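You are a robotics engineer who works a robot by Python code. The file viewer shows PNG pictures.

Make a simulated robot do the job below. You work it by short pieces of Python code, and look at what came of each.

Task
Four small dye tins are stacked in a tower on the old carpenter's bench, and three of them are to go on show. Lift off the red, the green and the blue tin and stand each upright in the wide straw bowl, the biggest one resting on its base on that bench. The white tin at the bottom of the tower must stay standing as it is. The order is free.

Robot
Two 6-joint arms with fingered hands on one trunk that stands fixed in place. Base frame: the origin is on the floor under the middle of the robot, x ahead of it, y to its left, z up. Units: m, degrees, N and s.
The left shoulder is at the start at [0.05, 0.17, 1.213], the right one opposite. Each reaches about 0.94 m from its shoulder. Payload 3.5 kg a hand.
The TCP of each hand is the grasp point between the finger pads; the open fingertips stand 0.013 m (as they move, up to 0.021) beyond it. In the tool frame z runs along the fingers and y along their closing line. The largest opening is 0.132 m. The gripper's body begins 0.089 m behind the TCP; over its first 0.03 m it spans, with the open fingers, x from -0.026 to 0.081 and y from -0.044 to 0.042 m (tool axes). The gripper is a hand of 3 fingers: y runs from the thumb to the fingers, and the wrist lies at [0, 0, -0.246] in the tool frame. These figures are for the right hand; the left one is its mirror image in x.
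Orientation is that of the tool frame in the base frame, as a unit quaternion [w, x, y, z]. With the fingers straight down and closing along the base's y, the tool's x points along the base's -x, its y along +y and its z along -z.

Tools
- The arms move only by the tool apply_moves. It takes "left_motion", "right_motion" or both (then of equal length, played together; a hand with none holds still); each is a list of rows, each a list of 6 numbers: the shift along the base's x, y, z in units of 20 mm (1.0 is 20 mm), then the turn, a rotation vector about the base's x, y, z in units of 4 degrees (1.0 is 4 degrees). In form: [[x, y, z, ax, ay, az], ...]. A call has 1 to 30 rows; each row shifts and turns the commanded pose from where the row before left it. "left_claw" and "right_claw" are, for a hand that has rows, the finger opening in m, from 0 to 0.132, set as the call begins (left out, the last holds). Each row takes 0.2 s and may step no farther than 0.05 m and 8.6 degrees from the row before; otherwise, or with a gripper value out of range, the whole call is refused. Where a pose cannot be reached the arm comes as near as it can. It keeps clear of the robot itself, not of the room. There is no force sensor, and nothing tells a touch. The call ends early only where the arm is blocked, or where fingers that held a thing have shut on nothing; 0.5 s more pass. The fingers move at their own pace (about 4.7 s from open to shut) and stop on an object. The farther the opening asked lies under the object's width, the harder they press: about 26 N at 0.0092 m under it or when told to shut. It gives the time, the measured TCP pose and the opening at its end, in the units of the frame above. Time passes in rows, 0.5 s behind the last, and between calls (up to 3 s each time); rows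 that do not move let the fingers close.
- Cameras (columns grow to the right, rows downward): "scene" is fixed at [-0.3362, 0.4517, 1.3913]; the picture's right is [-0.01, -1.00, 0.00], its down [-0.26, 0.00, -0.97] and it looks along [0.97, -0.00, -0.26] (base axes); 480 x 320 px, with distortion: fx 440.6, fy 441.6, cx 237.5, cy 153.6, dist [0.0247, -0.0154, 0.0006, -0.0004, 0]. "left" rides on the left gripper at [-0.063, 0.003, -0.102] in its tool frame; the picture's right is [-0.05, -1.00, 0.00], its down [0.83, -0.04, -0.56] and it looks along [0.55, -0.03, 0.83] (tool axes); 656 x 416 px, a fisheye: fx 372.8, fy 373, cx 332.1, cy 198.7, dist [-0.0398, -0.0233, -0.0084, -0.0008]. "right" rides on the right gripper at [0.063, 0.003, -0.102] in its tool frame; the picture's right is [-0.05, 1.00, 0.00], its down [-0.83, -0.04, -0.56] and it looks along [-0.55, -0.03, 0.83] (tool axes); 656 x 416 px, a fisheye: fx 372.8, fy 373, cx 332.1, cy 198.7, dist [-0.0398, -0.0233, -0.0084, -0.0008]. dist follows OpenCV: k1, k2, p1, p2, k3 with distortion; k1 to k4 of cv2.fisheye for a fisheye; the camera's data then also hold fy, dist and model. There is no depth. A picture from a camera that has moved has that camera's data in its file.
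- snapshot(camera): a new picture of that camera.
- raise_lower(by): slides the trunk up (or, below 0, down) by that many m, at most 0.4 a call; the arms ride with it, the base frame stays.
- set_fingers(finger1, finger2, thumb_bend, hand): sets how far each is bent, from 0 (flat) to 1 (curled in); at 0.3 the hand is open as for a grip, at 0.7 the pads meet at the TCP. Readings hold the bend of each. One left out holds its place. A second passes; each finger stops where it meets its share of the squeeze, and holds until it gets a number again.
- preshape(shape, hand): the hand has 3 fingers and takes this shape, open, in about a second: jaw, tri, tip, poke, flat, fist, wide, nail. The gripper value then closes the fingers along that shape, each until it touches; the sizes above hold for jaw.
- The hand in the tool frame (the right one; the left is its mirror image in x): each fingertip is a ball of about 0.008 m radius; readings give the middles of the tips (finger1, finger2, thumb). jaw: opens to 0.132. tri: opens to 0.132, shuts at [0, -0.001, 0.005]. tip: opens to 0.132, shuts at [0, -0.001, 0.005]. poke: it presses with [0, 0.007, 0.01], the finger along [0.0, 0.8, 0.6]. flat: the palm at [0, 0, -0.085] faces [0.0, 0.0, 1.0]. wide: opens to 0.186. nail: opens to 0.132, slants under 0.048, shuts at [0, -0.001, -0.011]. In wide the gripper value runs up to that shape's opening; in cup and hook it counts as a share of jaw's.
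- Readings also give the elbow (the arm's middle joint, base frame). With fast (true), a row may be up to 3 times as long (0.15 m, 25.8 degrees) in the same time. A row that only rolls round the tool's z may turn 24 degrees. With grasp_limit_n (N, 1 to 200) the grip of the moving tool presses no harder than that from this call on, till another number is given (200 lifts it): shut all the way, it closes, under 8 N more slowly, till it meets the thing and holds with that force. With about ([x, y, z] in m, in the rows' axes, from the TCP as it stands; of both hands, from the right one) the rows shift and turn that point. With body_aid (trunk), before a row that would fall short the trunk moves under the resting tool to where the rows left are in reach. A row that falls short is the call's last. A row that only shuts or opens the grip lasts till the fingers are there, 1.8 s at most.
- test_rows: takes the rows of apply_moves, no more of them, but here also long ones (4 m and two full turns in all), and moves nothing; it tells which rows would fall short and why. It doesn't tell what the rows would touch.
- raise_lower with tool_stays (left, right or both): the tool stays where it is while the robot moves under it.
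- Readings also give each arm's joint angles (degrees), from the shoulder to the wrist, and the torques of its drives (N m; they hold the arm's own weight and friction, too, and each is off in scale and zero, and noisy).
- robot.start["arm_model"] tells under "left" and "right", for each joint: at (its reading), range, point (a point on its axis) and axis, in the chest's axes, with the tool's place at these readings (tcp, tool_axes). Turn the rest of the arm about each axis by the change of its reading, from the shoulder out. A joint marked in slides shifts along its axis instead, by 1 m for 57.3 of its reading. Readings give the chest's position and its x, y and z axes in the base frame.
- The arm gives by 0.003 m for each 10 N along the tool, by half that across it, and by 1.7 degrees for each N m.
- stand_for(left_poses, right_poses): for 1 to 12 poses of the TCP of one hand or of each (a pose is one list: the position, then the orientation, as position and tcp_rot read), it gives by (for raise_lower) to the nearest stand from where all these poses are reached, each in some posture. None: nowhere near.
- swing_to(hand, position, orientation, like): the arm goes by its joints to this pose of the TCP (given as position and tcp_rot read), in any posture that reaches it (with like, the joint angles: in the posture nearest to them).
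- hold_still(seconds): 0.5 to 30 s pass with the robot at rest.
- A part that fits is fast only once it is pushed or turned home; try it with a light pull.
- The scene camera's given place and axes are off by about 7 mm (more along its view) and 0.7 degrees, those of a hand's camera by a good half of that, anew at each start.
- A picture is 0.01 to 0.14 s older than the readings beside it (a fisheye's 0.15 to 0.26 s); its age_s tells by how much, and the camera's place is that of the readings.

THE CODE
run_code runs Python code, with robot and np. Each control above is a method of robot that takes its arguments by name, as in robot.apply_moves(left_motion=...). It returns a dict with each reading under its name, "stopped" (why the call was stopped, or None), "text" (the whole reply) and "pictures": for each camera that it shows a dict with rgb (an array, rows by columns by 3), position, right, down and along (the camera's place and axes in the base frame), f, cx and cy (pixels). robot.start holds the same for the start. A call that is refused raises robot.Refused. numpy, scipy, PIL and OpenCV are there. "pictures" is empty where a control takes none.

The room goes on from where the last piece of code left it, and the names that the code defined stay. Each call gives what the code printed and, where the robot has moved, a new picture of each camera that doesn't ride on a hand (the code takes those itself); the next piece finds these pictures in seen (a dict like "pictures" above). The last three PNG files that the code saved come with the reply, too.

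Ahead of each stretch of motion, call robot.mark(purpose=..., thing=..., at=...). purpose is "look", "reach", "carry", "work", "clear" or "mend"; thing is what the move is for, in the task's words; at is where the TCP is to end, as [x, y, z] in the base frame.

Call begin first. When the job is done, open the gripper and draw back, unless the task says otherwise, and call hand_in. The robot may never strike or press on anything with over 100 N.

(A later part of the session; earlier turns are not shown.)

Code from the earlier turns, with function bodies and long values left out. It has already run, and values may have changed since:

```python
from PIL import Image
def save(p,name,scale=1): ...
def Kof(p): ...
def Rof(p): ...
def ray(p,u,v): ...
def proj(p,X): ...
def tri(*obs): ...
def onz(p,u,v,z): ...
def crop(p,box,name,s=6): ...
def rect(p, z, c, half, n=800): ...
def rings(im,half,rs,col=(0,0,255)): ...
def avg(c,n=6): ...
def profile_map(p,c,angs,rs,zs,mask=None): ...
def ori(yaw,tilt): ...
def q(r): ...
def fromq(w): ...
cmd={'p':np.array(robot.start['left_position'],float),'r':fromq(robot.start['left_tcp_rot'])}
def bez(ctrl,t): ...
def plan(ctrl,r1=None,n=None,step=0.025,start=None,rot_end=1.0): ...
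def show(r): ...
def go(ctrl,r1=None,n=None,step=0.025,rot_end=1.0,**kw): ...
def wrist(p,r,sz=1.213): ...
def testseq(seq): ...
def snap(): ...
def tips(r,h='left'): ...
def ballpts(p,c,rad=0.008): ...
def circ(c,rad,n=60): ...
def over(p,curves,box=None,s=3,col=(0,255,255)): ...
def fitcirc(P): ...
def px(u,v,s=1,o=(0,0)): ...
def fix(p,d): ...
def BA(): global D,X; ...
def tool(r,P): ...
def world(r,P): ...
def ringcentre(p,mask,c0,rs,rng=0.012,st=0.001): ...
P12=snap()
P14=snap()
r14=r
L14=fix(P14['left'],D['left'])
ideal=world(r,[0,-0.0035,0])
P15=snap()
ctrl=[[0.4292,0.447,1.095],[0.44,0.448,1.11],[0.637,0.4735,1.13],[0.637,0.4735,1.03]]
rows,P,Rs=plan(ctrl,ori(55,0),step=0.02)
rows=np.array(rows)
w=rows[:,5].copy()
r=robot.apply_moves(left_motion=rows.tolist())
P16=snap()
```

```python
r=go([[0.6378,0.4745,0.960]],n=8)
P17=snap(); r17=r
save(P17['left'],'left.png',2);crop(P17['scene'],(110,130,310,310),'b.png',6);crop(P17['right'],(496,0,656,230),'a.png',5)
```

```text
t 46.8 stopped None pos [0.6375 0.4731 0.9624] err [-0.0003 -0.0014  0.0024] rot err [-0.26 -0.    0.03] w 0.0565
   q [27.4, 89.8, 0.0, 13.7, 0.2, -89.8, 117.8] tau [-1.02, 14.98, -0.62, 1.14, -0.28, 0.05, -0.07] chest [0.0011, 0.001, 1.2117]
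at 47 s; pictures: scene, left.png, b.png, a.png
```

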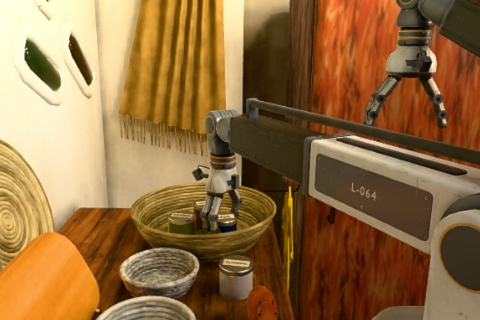

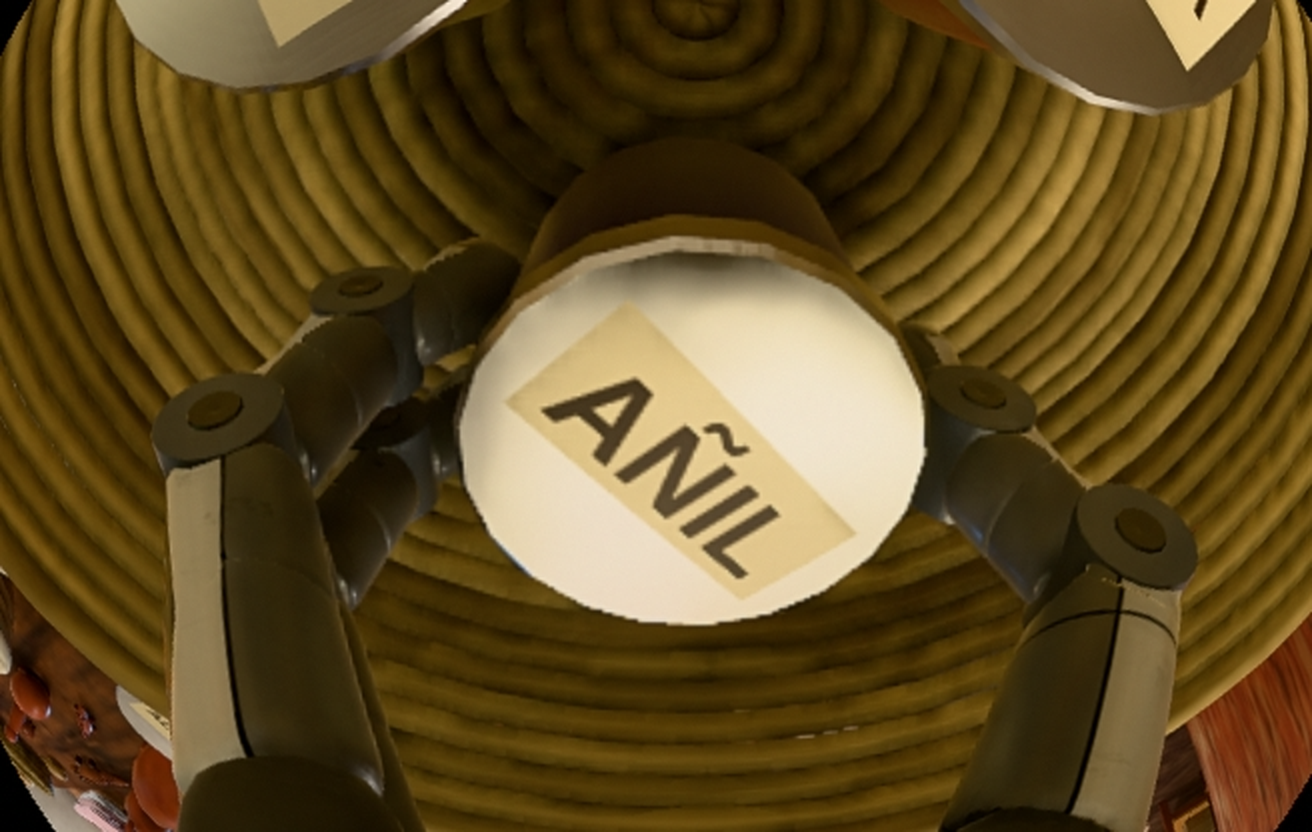

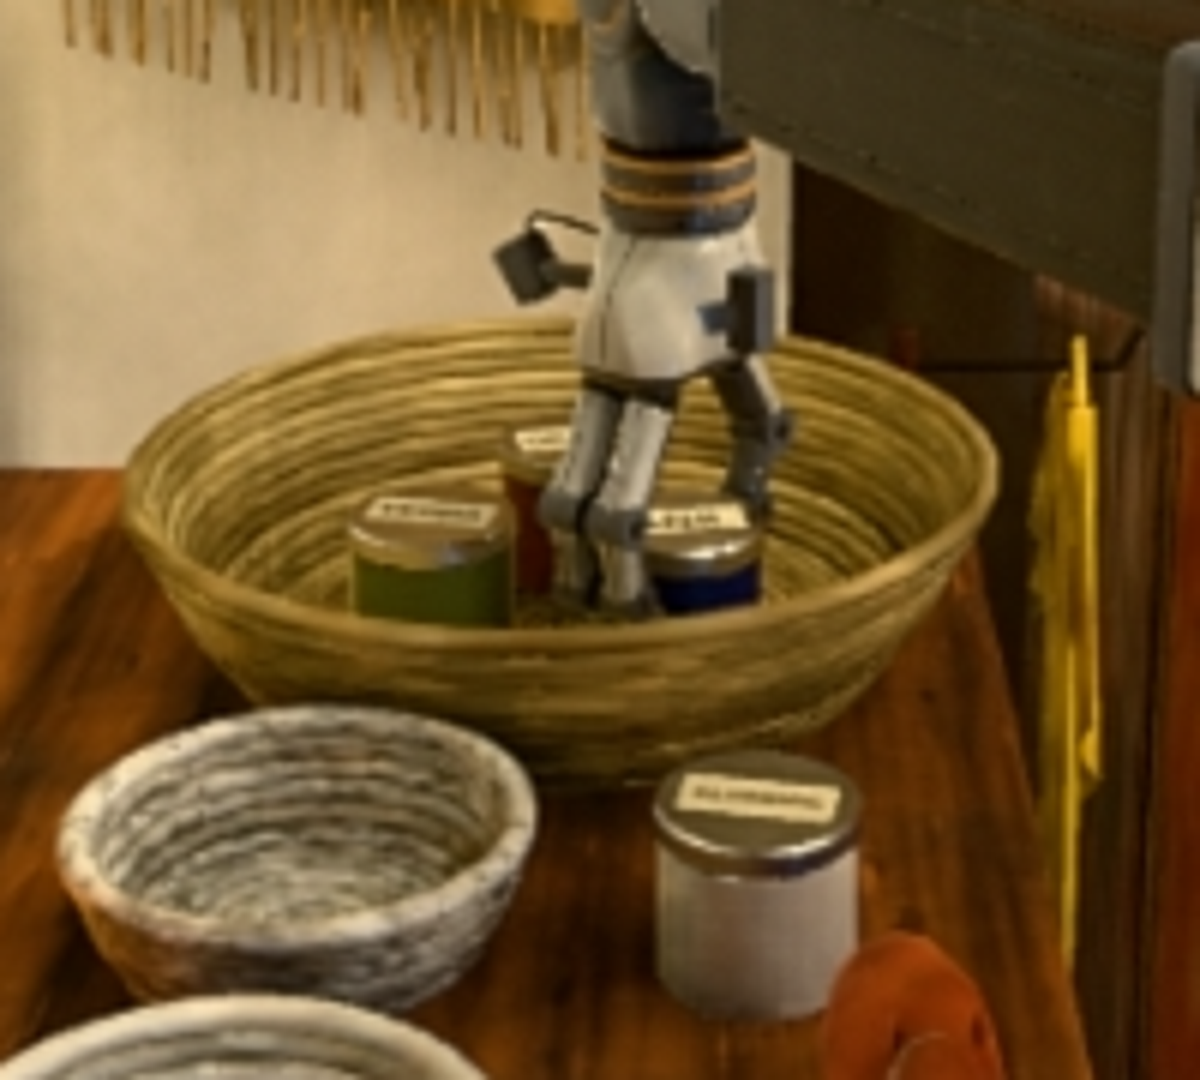

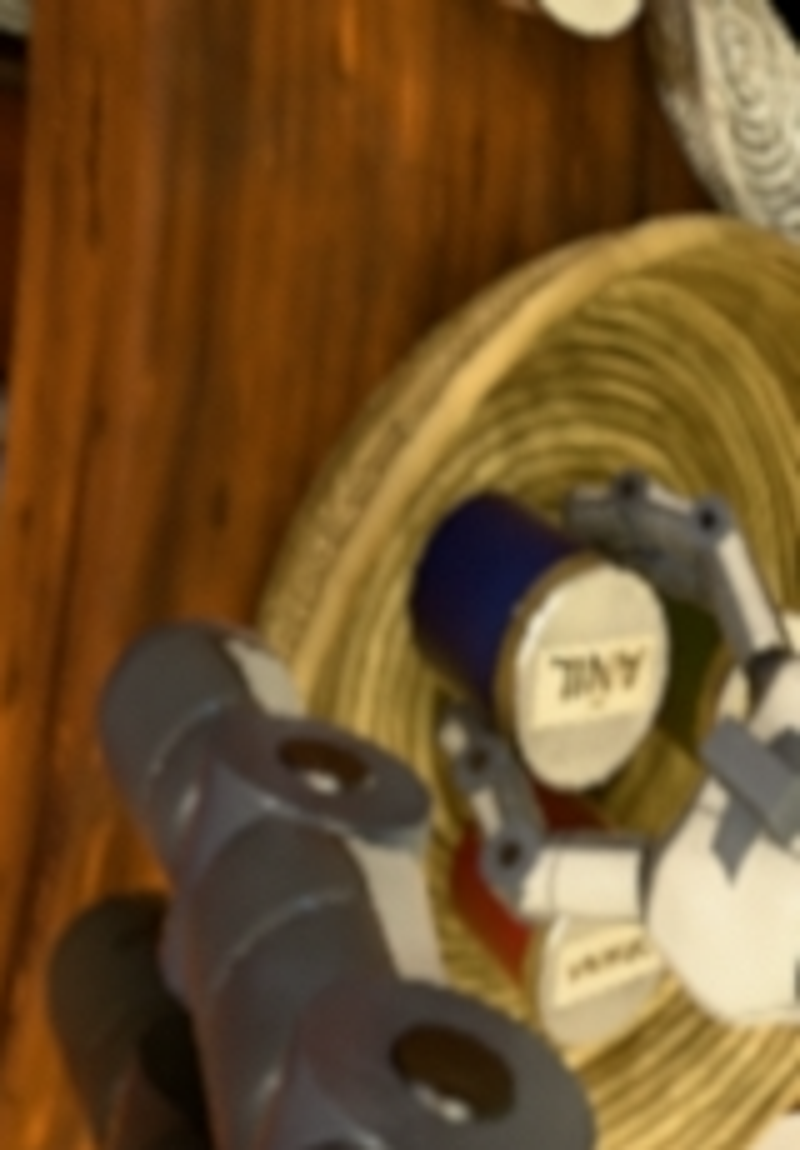

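```python
ctrl=[[0.6378,0.4745,1.06],[0.6378,0.4745,1.13],[0.62,0.466,1.16],[0.55,0.43,1.19]]
rows,P,Rs=plan(ctrl,None,step=0.022); t=robot.test_rows(left_motion=rows)['text'];print(t)
assert t.startswith('every row')
robot.mark(purpose='clear',thing='blue tin',at=ctrl[-1])
r=robot.apply_moves(left_motion=[[0]*6],left_claw=0.10); show(r)
assert r['left_grip_width']>0.09
r=go(ctrl,None,step=0.022)
P18=snap()
save(P18['scene'],'scene.png',3);crop(P18['right'],(496,0,656,230),'a.png',5);save(P18['left'],'left.png',2)
```

```text
every row is in reach
left fingertips at the last pose, as now bent (base frame): [[0.529, 0.458, 1.186], [0.515, 0.438, 1.186], [0.582, 0.406, 1.187]]
t 48.4 stopped None pos [0.6377 0.473  0.9614] err [-0.0001 -0.0015  0.0014] rot err [-0.26 -0.    0.03] w 0.0996
   q [27.4, 89.7, 0.0, 13.7, 0.2, -89.7, 117.8] tau [-1.17, 16.22, -0.65, 0.96, -0.17, -0.09, -0.06] chest [0.0012, 0.0011, 1.2117]
t 51.4 stopped None pos [0.5495 0.4274 1.1915] err [-0.0005 -0.0026  0.0015] rot err [-0.2  -0.11  0.03] w 0.0996
   q [27.4, 112.0, 0.0, 10.6, 0.2, -111.8, 117.8] tau [-0.97, 13.96, -0.61, 10.51, -0.15, -0.16, -0.1] chest [0.001, 0.0009, 1.2117]
at 51 s; pictures: scene, scene.png, a.png, left.png
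```

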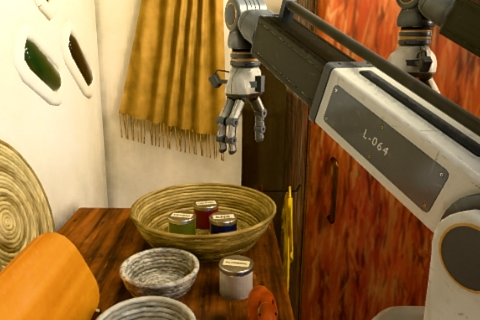

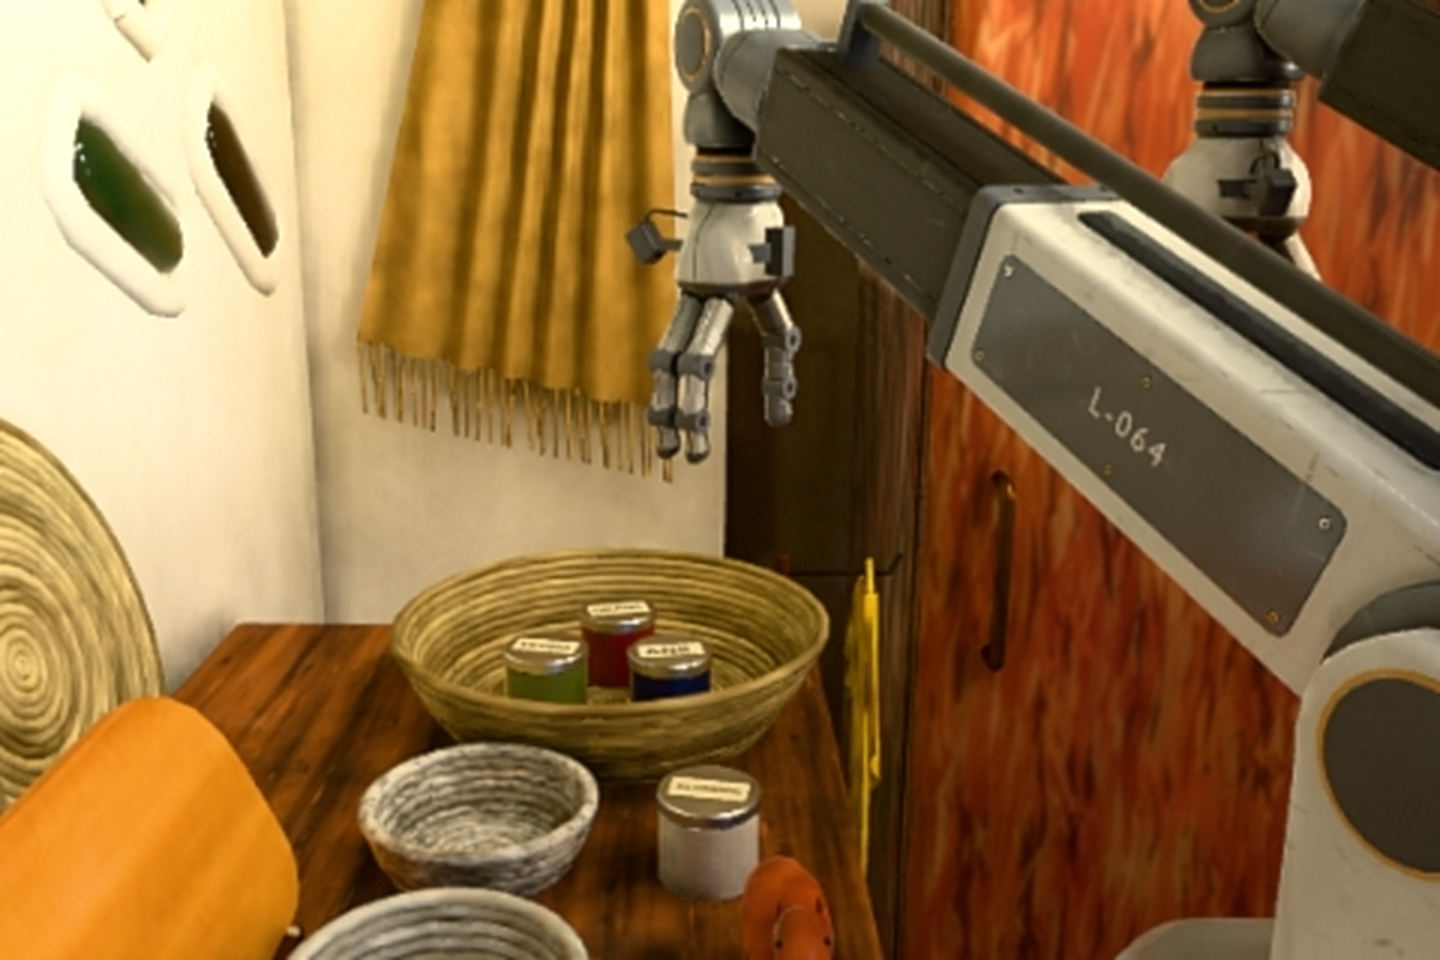

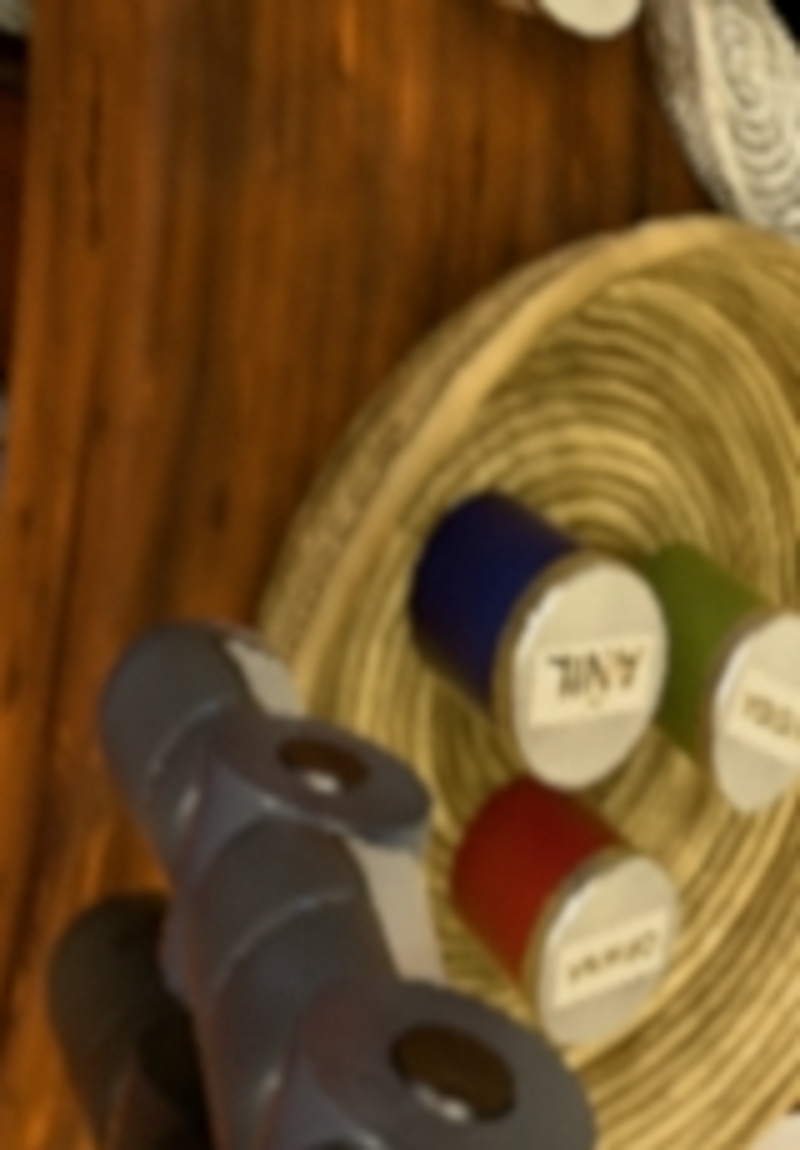

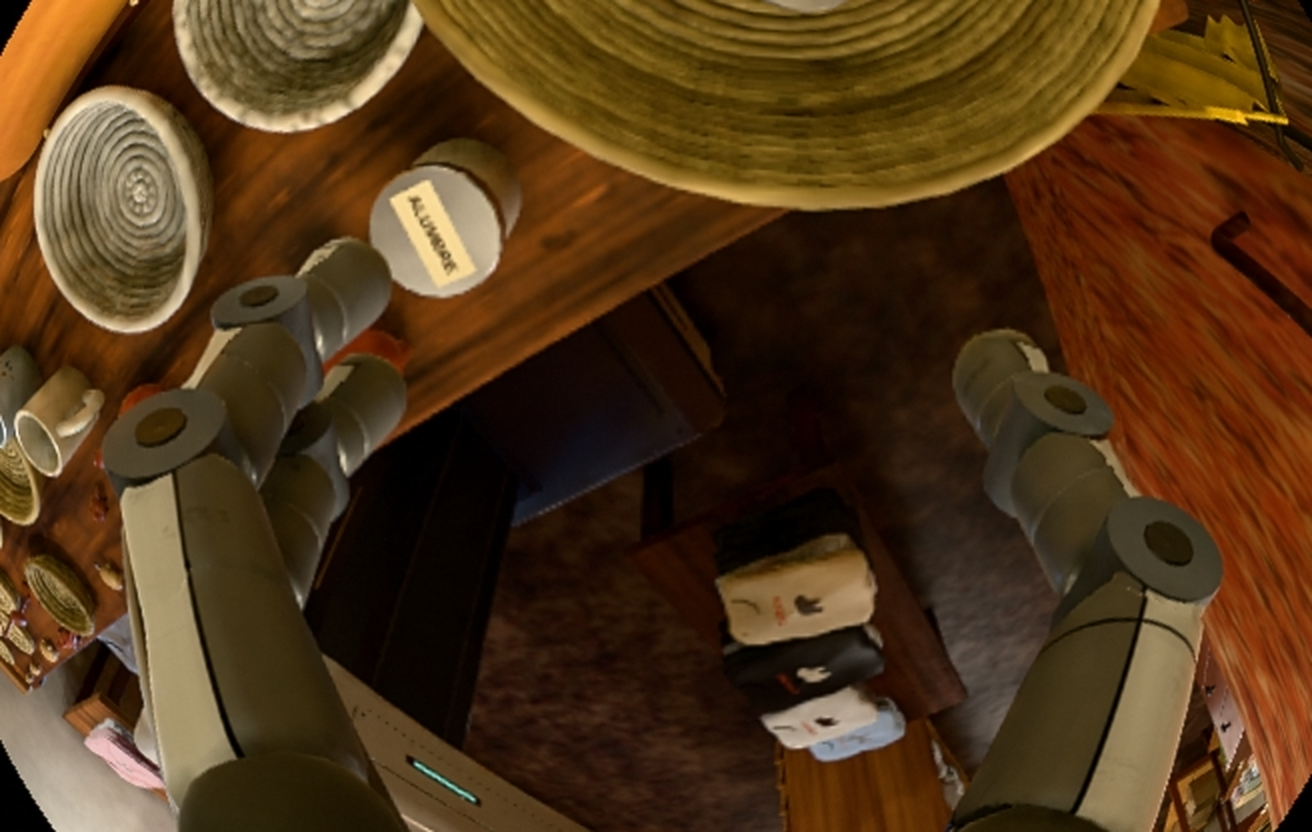

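Request:
hand_in()

```text
Handed in.
```

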